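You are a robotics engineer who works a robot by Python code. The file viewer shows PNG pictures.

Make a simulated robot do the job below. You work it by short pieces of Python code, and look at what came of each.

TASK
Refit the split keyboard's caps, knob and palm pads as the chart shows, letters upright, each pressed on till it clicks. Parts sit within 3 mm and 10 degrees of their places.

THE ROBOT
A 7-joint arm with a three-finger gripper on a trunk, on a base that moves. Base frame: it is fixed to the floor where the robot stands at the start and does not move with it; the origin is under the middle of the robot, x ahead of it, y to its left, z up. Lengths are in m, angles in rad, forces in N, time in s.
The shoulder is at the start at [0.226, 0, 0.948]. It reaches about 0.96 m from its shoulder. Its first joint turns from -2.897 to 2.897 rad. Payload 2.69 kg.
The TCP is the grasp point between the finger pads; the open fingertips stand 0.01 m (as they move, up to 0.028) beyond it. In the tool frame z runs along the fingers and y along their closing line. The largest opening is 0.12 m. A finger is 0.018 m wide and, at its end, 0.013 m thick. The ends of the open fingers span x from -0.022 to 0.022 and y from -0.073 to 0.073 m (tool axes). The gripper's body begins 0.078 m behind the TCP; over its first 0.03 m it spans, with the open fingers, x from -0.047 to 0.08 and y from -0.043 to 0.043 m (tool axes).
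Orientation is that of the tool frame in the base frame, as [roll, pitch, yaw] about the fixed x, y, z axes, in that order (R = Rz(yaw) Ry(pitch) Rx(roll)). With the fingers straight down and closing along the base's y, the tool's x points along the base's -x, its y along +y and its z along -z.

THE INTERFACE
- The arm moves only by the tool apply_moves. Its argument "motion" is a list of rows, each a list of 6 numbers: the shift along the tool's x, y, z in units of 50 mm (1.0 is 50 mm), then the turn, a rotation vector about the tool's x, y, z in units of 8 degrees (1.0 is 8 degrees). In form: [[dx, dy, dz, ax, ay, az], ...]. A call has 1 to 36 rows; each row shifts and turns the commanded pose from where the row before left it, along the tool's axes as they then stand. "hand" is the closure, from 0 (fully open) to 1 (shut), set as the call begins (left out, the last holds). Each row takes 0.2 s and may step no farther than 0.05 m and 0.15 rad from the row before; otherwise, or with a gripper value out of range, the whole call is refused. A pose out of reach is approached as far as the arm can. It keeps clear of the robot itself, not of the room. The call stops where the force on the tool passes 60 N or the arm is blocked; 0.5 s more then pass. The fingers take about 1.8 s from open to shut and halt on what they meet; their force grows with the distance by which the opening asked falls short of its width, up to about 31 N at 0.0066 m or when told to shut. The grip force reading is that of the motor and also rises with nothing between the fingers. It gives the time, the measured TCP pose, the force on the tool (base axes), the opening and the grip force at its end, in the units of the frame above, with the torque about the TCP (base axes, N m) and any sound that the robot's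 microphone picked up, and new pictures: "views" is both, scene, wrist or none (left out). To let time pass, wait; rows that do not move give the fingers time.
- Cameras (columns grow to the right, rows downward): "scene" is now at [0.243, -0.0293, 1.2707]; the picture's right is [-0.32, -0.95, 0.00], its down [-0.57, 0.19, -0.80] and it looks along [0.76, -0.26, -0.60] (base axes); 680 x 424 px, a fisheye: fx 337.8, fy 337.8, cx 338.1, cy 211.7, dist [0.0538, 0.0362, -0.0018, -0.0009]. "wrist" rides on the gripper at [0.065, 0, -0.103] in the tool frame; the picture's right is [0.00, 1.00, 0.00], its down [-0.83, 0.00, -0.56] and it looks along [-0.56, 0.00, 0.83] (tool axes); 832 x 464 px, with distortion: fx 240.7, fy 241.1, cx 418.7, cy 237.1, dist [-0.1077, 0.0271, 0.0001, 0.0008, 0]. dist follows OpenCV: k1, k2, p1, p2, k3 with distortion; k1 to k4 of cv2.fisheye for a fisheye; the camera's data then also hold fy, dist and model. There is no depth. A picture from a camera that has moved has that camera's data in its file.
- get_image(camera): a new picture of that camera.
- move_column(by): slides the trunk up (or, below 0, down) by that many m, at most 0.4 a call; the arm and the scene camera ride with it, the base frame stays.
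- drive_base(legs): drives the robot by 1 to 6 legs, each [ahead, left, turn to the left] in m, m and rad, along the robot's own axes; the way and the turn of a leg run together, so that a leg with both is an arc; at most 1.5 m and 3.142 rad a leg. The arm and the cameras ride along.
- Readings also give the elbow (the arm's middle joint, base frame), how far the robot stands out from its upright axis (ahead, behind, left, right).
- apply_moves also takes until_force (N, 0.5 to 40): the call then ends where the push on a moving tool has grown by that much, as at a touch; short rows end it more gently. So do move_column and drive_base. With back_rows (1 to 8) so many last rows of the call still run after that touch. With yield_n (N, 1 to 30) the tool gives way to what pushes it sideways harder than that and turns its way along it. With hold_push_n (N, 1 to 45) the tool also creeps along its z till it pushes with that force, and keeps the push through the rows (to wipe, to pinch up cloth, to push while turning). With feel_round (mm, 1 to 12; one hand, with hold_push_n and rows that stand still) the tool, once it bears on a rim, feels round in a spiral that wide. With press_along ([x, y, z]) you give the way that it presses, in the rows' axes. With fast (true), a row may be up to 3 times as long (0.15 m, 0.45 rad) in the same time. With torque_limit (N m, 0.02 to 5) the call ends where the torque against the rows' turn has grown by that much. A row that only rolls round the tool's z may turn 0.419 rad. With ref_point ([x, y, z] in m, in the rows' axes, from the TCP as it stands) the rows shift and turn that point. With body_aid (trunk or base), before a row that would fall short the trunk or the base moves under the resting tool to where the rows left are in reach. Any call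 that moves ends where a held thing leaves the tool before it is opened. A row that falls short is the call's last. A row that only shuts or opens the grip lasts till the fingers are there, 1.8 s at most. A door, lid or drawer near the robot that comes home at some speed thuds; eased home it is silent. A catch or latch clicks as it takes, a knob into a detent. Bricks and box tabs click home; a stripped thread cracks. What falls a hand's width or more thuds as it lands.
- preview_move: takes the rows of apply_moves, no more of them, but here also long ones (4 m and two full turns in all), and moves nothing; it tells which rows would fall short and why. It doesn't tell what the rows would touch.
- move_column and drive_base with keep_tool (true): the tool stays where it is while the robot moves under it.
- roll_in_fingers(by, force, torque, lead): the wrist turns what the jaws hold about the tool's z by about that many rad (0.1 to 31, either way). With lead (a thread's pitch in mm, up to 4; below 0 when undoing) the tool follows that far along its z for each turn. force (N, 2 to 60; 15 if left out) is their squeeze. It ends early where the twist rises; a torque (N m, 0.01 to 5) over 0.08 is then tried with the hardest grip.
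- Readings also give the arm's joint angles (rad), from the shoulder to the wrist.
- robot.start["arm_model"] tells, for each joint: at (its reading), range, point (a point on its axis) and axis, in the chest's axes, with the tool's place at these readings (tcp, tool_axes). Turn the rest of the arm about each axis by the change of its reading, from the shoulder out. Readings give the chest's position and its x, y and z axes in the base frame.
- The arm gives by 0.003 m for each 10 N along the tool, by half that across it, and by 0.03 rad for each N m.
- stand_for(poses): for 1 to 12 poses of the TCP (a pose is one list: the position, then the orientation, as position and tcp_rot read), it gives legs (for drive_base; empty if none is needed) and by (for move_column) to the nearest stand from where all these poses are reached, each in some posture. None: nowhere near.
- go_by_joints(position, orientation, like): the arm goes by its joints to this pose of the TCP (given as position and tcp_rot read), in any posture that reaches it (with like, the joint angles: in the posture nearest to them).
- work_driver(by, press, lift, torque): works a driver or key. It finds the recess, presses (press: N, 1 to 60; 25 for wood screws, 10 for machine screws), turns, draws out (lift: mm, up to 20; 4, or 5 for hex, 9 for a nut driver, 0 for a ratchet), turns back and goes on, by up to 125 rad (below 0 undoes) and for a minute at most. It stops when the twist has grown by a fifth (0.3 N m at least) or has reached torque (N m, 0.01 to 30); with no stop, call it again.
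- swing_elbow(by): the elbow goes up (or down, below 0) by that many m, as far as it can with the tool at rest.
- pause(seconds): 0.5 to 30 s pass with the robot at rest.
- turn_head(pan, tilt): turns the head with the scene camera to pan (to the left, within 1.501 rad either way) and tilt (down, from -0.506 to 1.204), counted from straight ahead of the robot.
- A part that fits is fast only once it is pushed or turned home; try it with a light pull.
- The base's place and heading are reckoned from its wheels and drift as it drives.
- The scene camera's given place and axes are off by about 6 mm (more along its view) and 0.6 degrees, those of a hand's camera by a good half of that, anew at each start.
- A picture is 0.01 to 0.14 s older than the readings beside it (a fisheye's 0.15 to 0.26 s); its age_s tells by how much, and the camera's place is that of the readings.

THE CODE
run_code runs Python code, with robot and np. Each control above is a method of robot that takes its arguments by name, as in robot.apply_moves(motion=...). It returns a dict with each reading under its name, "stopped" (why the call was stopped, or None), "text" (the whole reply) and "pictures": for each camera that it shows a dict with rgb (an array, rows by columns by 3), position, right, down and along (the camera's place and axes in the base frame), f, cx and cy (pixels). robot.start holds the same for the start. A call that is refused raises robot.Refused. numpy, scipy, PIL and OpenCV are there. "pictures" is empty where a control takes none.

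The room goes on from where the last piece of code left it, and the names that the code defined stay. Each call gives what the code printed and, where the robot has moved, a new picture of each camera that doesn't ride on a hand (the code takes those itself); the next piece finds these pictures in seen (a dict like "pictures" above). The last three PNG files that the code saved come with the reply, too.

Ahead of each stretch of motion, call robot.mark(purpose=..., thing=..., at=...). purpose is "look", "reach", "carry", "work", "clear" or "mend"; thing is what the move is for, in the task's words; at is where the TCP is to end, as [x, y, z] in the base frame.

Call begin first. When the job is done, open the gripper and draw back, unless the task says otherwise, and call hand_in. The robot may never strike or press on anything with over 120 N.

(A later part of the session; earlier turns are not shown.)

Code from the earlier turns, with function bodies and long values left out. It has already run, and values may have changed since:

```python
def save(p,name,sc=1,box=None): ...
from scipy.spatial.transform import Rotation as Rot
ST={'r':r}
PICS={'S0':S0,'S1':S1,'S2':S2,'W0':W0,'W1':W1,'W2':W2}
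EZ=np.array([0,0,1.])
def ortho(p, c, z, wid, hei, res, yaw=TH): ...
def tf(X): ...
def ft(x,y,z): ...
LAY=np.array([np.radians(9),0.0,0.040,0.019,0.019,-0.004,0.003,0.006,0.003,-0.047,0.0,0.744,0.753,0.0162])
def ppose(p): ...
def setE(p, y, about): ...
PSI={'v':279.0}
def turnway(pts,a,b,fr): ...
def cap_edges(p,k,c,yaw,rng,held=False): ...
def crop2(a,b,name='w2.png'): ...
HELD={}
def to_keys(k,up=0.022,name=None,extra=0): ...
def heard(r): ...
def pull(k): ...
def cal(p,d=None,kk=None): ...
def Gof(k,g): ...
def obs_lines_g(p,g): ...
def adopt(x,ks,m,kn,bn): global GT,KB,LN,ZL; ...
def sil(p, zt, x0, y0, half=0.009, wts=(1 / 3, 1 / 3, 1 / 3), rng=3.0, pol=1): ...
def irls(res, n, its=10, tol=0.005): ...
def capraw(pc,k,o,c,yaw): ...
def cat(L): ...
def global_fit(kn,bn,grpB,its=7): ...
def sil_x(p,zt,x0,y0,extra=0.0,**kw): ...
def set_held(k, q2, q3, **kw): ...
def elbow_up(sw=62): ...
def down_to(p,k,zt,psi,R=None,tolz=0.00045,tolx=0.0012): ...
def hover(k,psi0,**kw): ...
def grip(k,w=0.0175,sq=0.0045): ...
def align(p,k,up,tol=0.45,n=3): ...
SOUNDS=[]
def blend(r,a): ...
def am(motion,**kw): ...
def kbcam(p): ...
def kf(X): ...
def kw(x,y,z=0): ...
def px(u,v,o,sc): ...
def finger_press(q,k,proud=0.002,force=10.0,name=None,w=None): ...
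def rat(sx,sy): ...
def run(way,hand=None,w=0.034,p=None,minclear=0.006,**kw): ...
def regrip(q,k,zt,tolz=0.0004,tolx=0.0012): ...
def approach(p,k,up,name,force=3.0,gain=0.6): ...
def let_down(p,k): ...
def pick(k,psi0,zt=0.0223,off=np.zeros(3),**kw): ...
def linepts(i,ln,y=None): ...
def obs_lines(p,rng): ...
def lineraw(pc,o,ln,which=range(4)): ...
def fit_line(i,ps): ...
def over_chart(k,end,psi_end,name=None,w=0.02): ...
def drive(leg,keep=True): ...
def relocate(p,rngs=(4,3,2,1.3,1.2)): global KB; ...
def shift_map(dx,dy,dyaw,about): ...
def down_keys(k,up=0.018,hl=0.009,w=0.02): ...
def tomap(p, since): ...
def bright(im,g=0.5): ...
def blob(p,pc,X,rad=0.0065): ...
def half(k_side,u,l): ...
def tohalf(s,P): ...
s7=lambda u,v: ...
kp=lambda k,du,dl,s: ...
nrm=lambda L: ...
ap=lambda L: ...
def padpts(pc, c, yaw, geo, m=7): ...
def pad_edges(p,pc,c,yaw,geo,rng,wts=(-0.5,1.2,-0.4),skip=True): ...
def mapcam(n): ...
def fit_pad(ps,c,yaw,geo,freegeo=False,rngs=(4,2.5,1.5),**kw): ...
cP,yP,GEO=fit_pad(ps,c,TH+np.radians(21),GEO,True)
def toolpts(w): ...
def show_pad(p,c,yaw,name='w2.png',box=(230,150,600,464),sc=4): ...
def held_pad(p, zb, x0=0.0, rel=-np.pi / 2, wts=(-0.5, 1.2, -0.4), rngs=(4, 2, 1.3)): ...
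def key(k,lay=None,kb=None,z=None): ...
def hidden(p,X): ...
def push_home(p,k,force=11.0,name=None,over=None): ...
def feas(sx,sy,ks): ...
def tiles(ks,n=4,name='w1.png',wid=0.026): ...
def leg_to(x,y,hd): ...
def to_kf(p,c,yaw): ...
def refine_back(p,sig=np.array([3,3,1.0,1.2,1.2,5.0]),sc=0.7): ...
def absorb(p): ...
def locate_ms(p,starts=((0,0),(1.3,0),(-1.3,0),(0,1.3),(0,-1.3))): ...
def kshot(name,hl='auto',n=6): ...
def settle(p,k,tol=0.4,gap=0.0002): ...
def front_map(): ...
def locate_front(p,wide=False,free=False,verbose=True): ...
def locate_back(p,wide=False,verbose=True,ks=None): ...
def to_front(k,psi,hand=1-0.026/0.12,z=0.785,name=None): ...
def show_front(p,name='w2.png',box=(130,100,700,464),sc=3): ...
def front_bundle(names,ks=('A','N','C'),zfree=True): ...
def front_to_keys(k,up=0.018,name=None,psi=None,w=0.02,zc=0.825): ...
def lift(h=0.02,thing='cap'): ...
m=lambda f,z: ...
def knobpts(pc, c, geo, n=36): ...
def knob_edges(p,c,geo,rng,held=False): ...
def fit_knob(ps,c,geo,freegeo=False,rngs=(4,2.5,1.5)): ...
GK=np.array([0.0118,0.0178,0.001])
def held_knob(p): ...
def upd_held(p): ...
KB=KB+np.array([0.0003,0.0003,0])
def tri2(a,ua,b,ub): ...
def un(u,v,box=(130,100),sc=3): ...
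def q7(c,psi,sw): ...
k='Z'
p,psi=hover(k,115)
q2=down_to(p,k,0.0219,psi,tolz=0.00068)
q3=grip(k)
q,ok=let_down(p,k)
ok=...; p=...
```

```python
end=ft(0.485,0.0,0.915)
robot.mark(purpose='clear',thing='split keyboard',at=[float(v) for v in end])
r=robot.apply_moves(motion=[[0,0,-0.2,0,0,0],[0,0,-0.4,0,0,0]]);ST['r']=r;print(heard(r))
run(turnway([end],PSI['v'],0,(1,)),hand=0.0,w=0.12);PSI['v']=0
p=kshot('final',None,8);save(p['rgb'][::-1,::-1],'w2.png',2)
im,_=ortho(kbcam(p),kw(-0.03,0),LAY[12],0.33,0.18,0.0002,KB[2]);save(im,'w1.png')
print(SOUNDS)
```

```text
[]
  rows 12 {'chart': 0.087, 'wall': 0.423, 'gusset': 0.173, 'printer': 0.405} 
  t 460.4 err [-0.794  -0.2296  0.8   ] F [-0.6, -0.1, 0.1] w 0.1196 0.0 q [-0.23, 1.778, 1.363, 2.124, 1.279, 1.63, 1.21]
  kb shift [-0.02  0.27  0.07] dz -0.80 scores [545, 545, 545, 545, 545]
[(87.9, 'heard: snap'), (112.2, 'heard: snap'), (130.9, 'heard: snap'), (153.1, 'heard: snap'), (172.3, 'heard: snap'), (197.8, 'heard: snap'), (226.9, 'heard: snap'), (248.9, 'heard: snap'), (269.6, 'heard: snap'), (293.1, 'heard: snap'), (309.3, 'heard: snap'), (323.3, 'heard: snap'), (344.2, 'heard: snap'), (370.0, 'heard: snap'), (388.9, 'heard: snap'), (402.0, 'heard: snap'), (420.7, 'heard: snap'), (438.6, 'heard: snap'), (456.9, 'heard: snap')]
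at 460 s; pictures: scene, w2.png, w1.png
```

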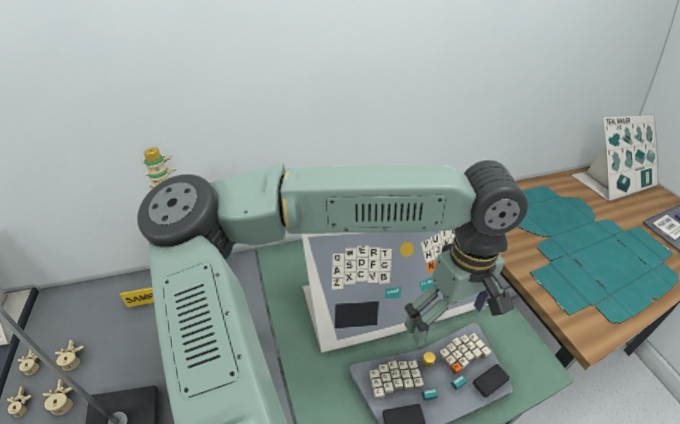

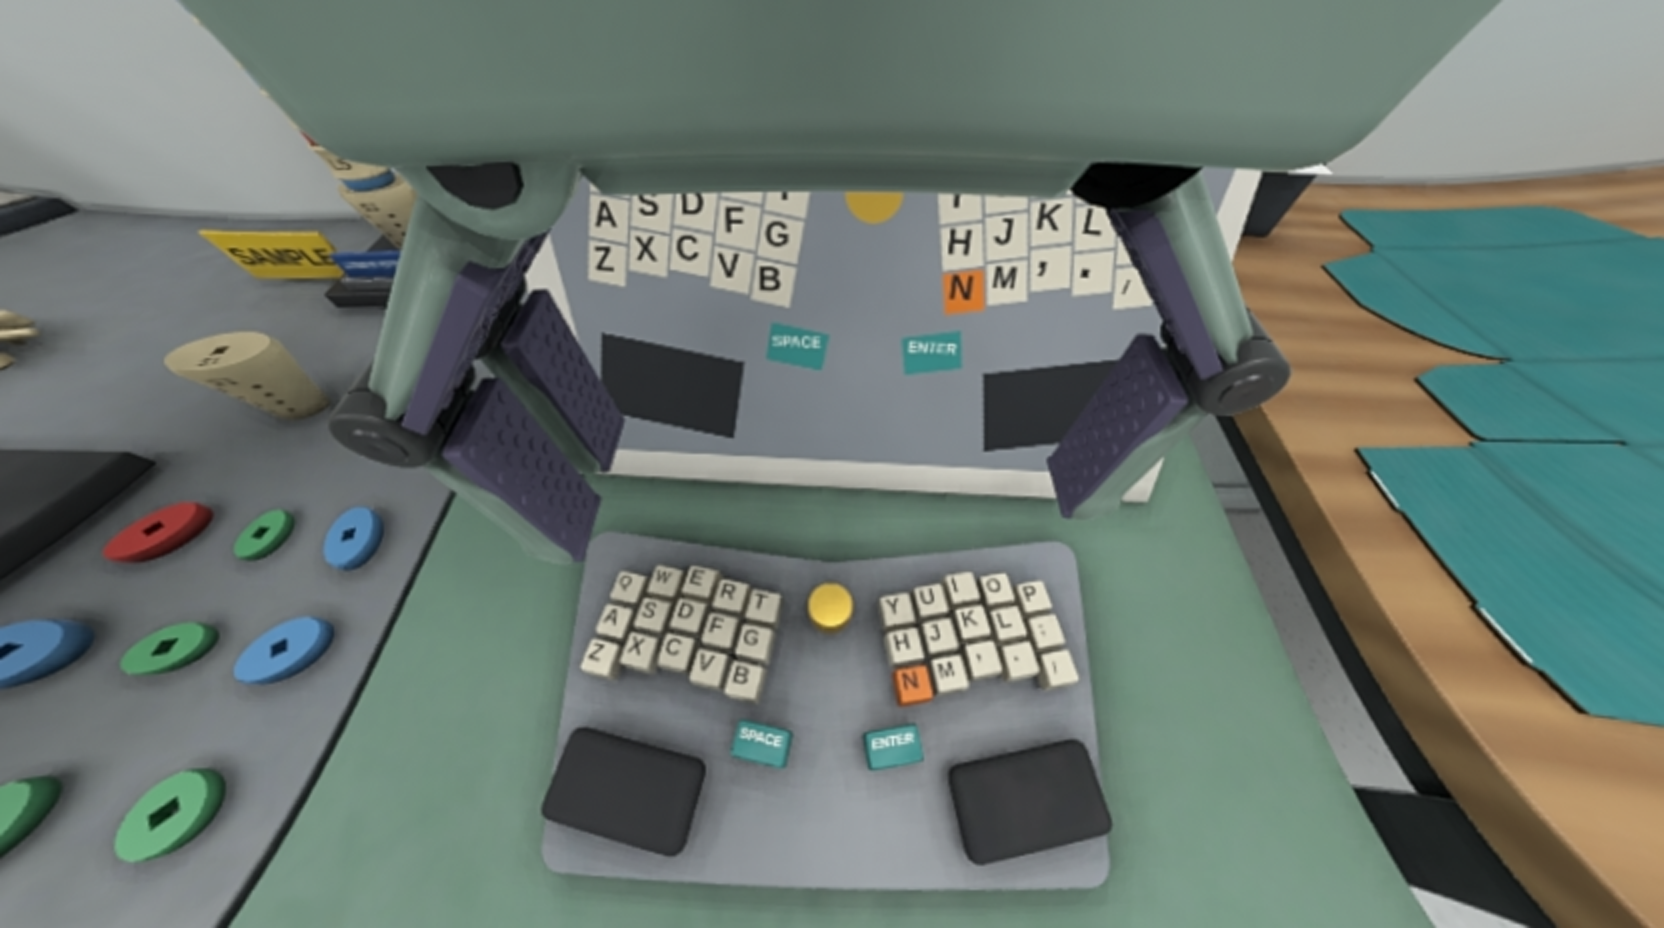

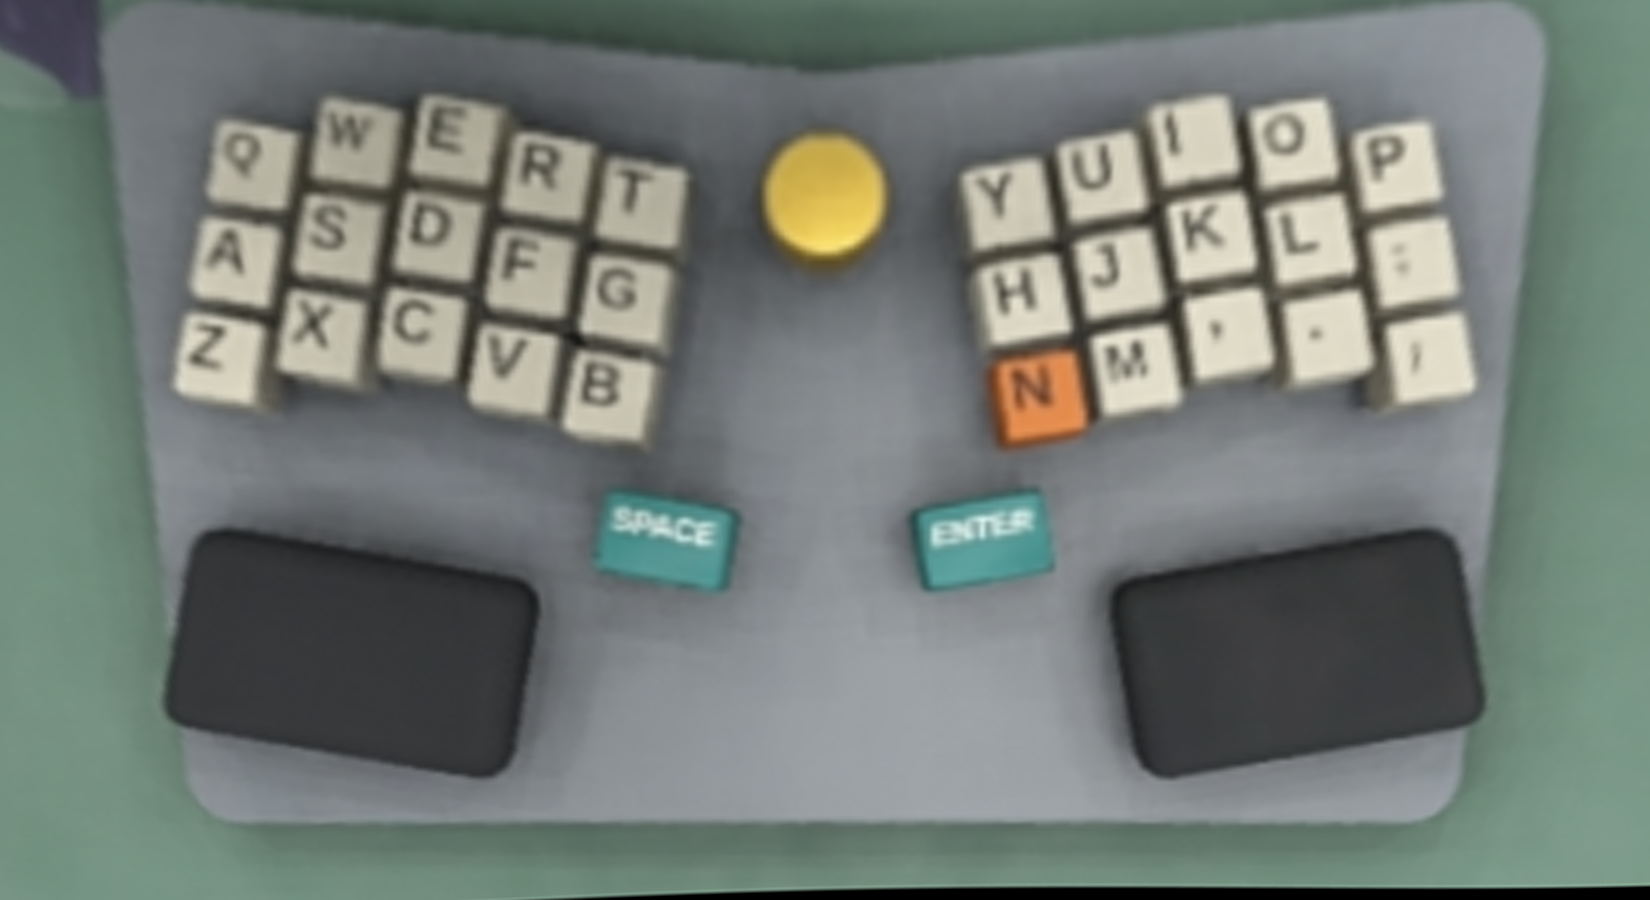

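```python
def kpic(n):
    p=PICS[n];q=dict(p);q['E']=np.zeros(6);about=ppose(q)[0];kb=p['kb'];dy=KB[2]-kb[2];Rz=Rot.from_euler('z',dy).as_matrix()
    d=Rz@(about-np.r_[kb[:2],p['dz']])+np.r_[KB[:2],0]-about;q['E']=setE(q,np.r_[d,0,0,dy],about);return q
PS=[kpic(n) for n in('final','Z4','Z9','X9','knob8','padR8')];out=[]
for kk in list('ASDFGZXCVBHJKLNM')+['SPACE','ENTER']+list('QT,P'):
    c,y=key(kk);ob=[(cal(q),cap_edges(q,kk,c,y,1.6)) for q in PS if kk in q['fitted']];ob=[o for o in ob if o[1]]
    v,sd,rms=irls(lambda v:(v/5,)+cat([capraw(pc,kk,o,c+v[:3]*1e-3,y+v[3]*1e-2) for pc,o in ob]),4,7)
    print('%-5s off %.1f mm  height %+.1f (sd %.1f) mm  turn %+.1f deg  views %d'%(kk,np.hypot(*v[:2]),v[2],sd[2],np.degrees(v[3]*1e-2),len(ob)))
for kk in('padL','padR'):
    c,y=key(kk);c1,y1,_=fit_pad([(PS[0],cal(PS[0]))],c,y,GEO,wts=(1/3,1/3,1/3));print(kk,'off %.1f mm turn %.1f deg'%(np.linalg.norm(c1-c)*1e3,np.degrees(y1-y)))
c=key('knob')[0]+EZ*0.0025;c1,_=fit_knob([PS[0],PS[4]],c,GK);print('knob off %.1f mm'%(np.linalg.norm(c1-c)*1e3))
print(ST['r']['grip_width'],tf(ST['r']['position']))
```

```text
A     off 0.2 mm  height -0.6 (sd 0.7) mm  turn +0.4 deg  views 2
S     off 0.1 mm  height -0.1 (sd 0.1) mm  turn +0.2 deg  views 5
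D     off 0.4 mm  height -0.9 (sd 0.2) mm  turn +0.3 deg  views 4
F     off 0.1 mm  height -0.1 (sd 0.1) mm  turn +0.2 deg  views 5
G     off 0.1 mm  height +0.2 (sd 0.1) mm  turn +0.2 deg  views 5
Z     off 0.4 mm  height -1.0 (sd 2.1) mm  turn +0.7 deg  views 1
X     off 0.1 mm  height +0.2 (sd 0.5) mm  turn -0.5 deg  views 3
C     off 0.2 mm  height -0.8 (sd 0.3) mm  turn +1.3 deg  views 4
V     off 0.2 mm  height -0.4 (sd 0.3) mm  turn +0.2 deg  views 4
B     off 0.1 mm  height +0.3 (sd 0.2) mm  turn -0.3 deg  views 4
H     off 0.0 mm  height -0.1 (sd 0.3) mm  turn +0.8 deg  views 2
J     off 0.1 mm  height +0.1 (sd 0.1) mm  turn +1.2 deg  views 3
K     off 0.1 mm  height +0.2 (sd 0.1) mm  turn -0.1 deg  views 3
L     off 0.0 mm  height -0.1 (sd 0.1) mm  turn +1.2 deg  views 3
N     off 0.0 mm  height -0.6 (sd 0.2) mm  turn -0.2 deg  views 2
M     off 0.0 mm  height -0.4 (sd 0.2) mm  turn +0.0 deg  views 2
SPACE off 0.1 mm  height -0.7 (sd 0.3) mm  turn +0.1 deg  views 5
ENTER off 0.1 mm  height -0.8 (sd 0.3) mm  turn -0.1 deg  views 3
Q     off 0.0 mm  height +0.0 (sd 0.2) mm  turn +0.4 deg  views 4
T     off 0.1 mm  height -0.0 (sd 0.1) mm  turn -0.1 deg  views 5
,     off 0.1 mm  height -0.0 (sd 0.1) mm  turn -0.1 deg  views 3
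P     off 0.2 mm  height -0.3 (sd 0.2) mm  turn -0.2 deg  views 2
  pad [0.4062 0.0969 0.7402] -10.90 [42.0793 71.9706 15.8815  6.8097] sd [0.0897 0.111  0.5462 0.001  0.001  0.001  0.001 ] rms 0.23 [28]
padL off 0.2 mm turn 0.0 deg
  pad [ 0.4031 -0.0978  0.7402] 8.98 [42.0793 71.9706 15.8815  6.8097] sd [0.0918 0.1086 0.5422 0.001  0.001  0.001  0.001 ] rms 0.26 [28]
padR off 0.1 mm turn -0.1 deg
  knob [ 0.4957 -0.0017  0.7427] [11.8 17.8  1. ] sd [0.06 0.06 0.   0.  ] rms 0.82 [23, 34]
knob off 0.4 mm
0.1196 [ 0.4842 -0.0001  0.9158]
at 460 s; pictures: none, as the robot has not moved
```

Request:
hand_in()

```text
Handed in.
```

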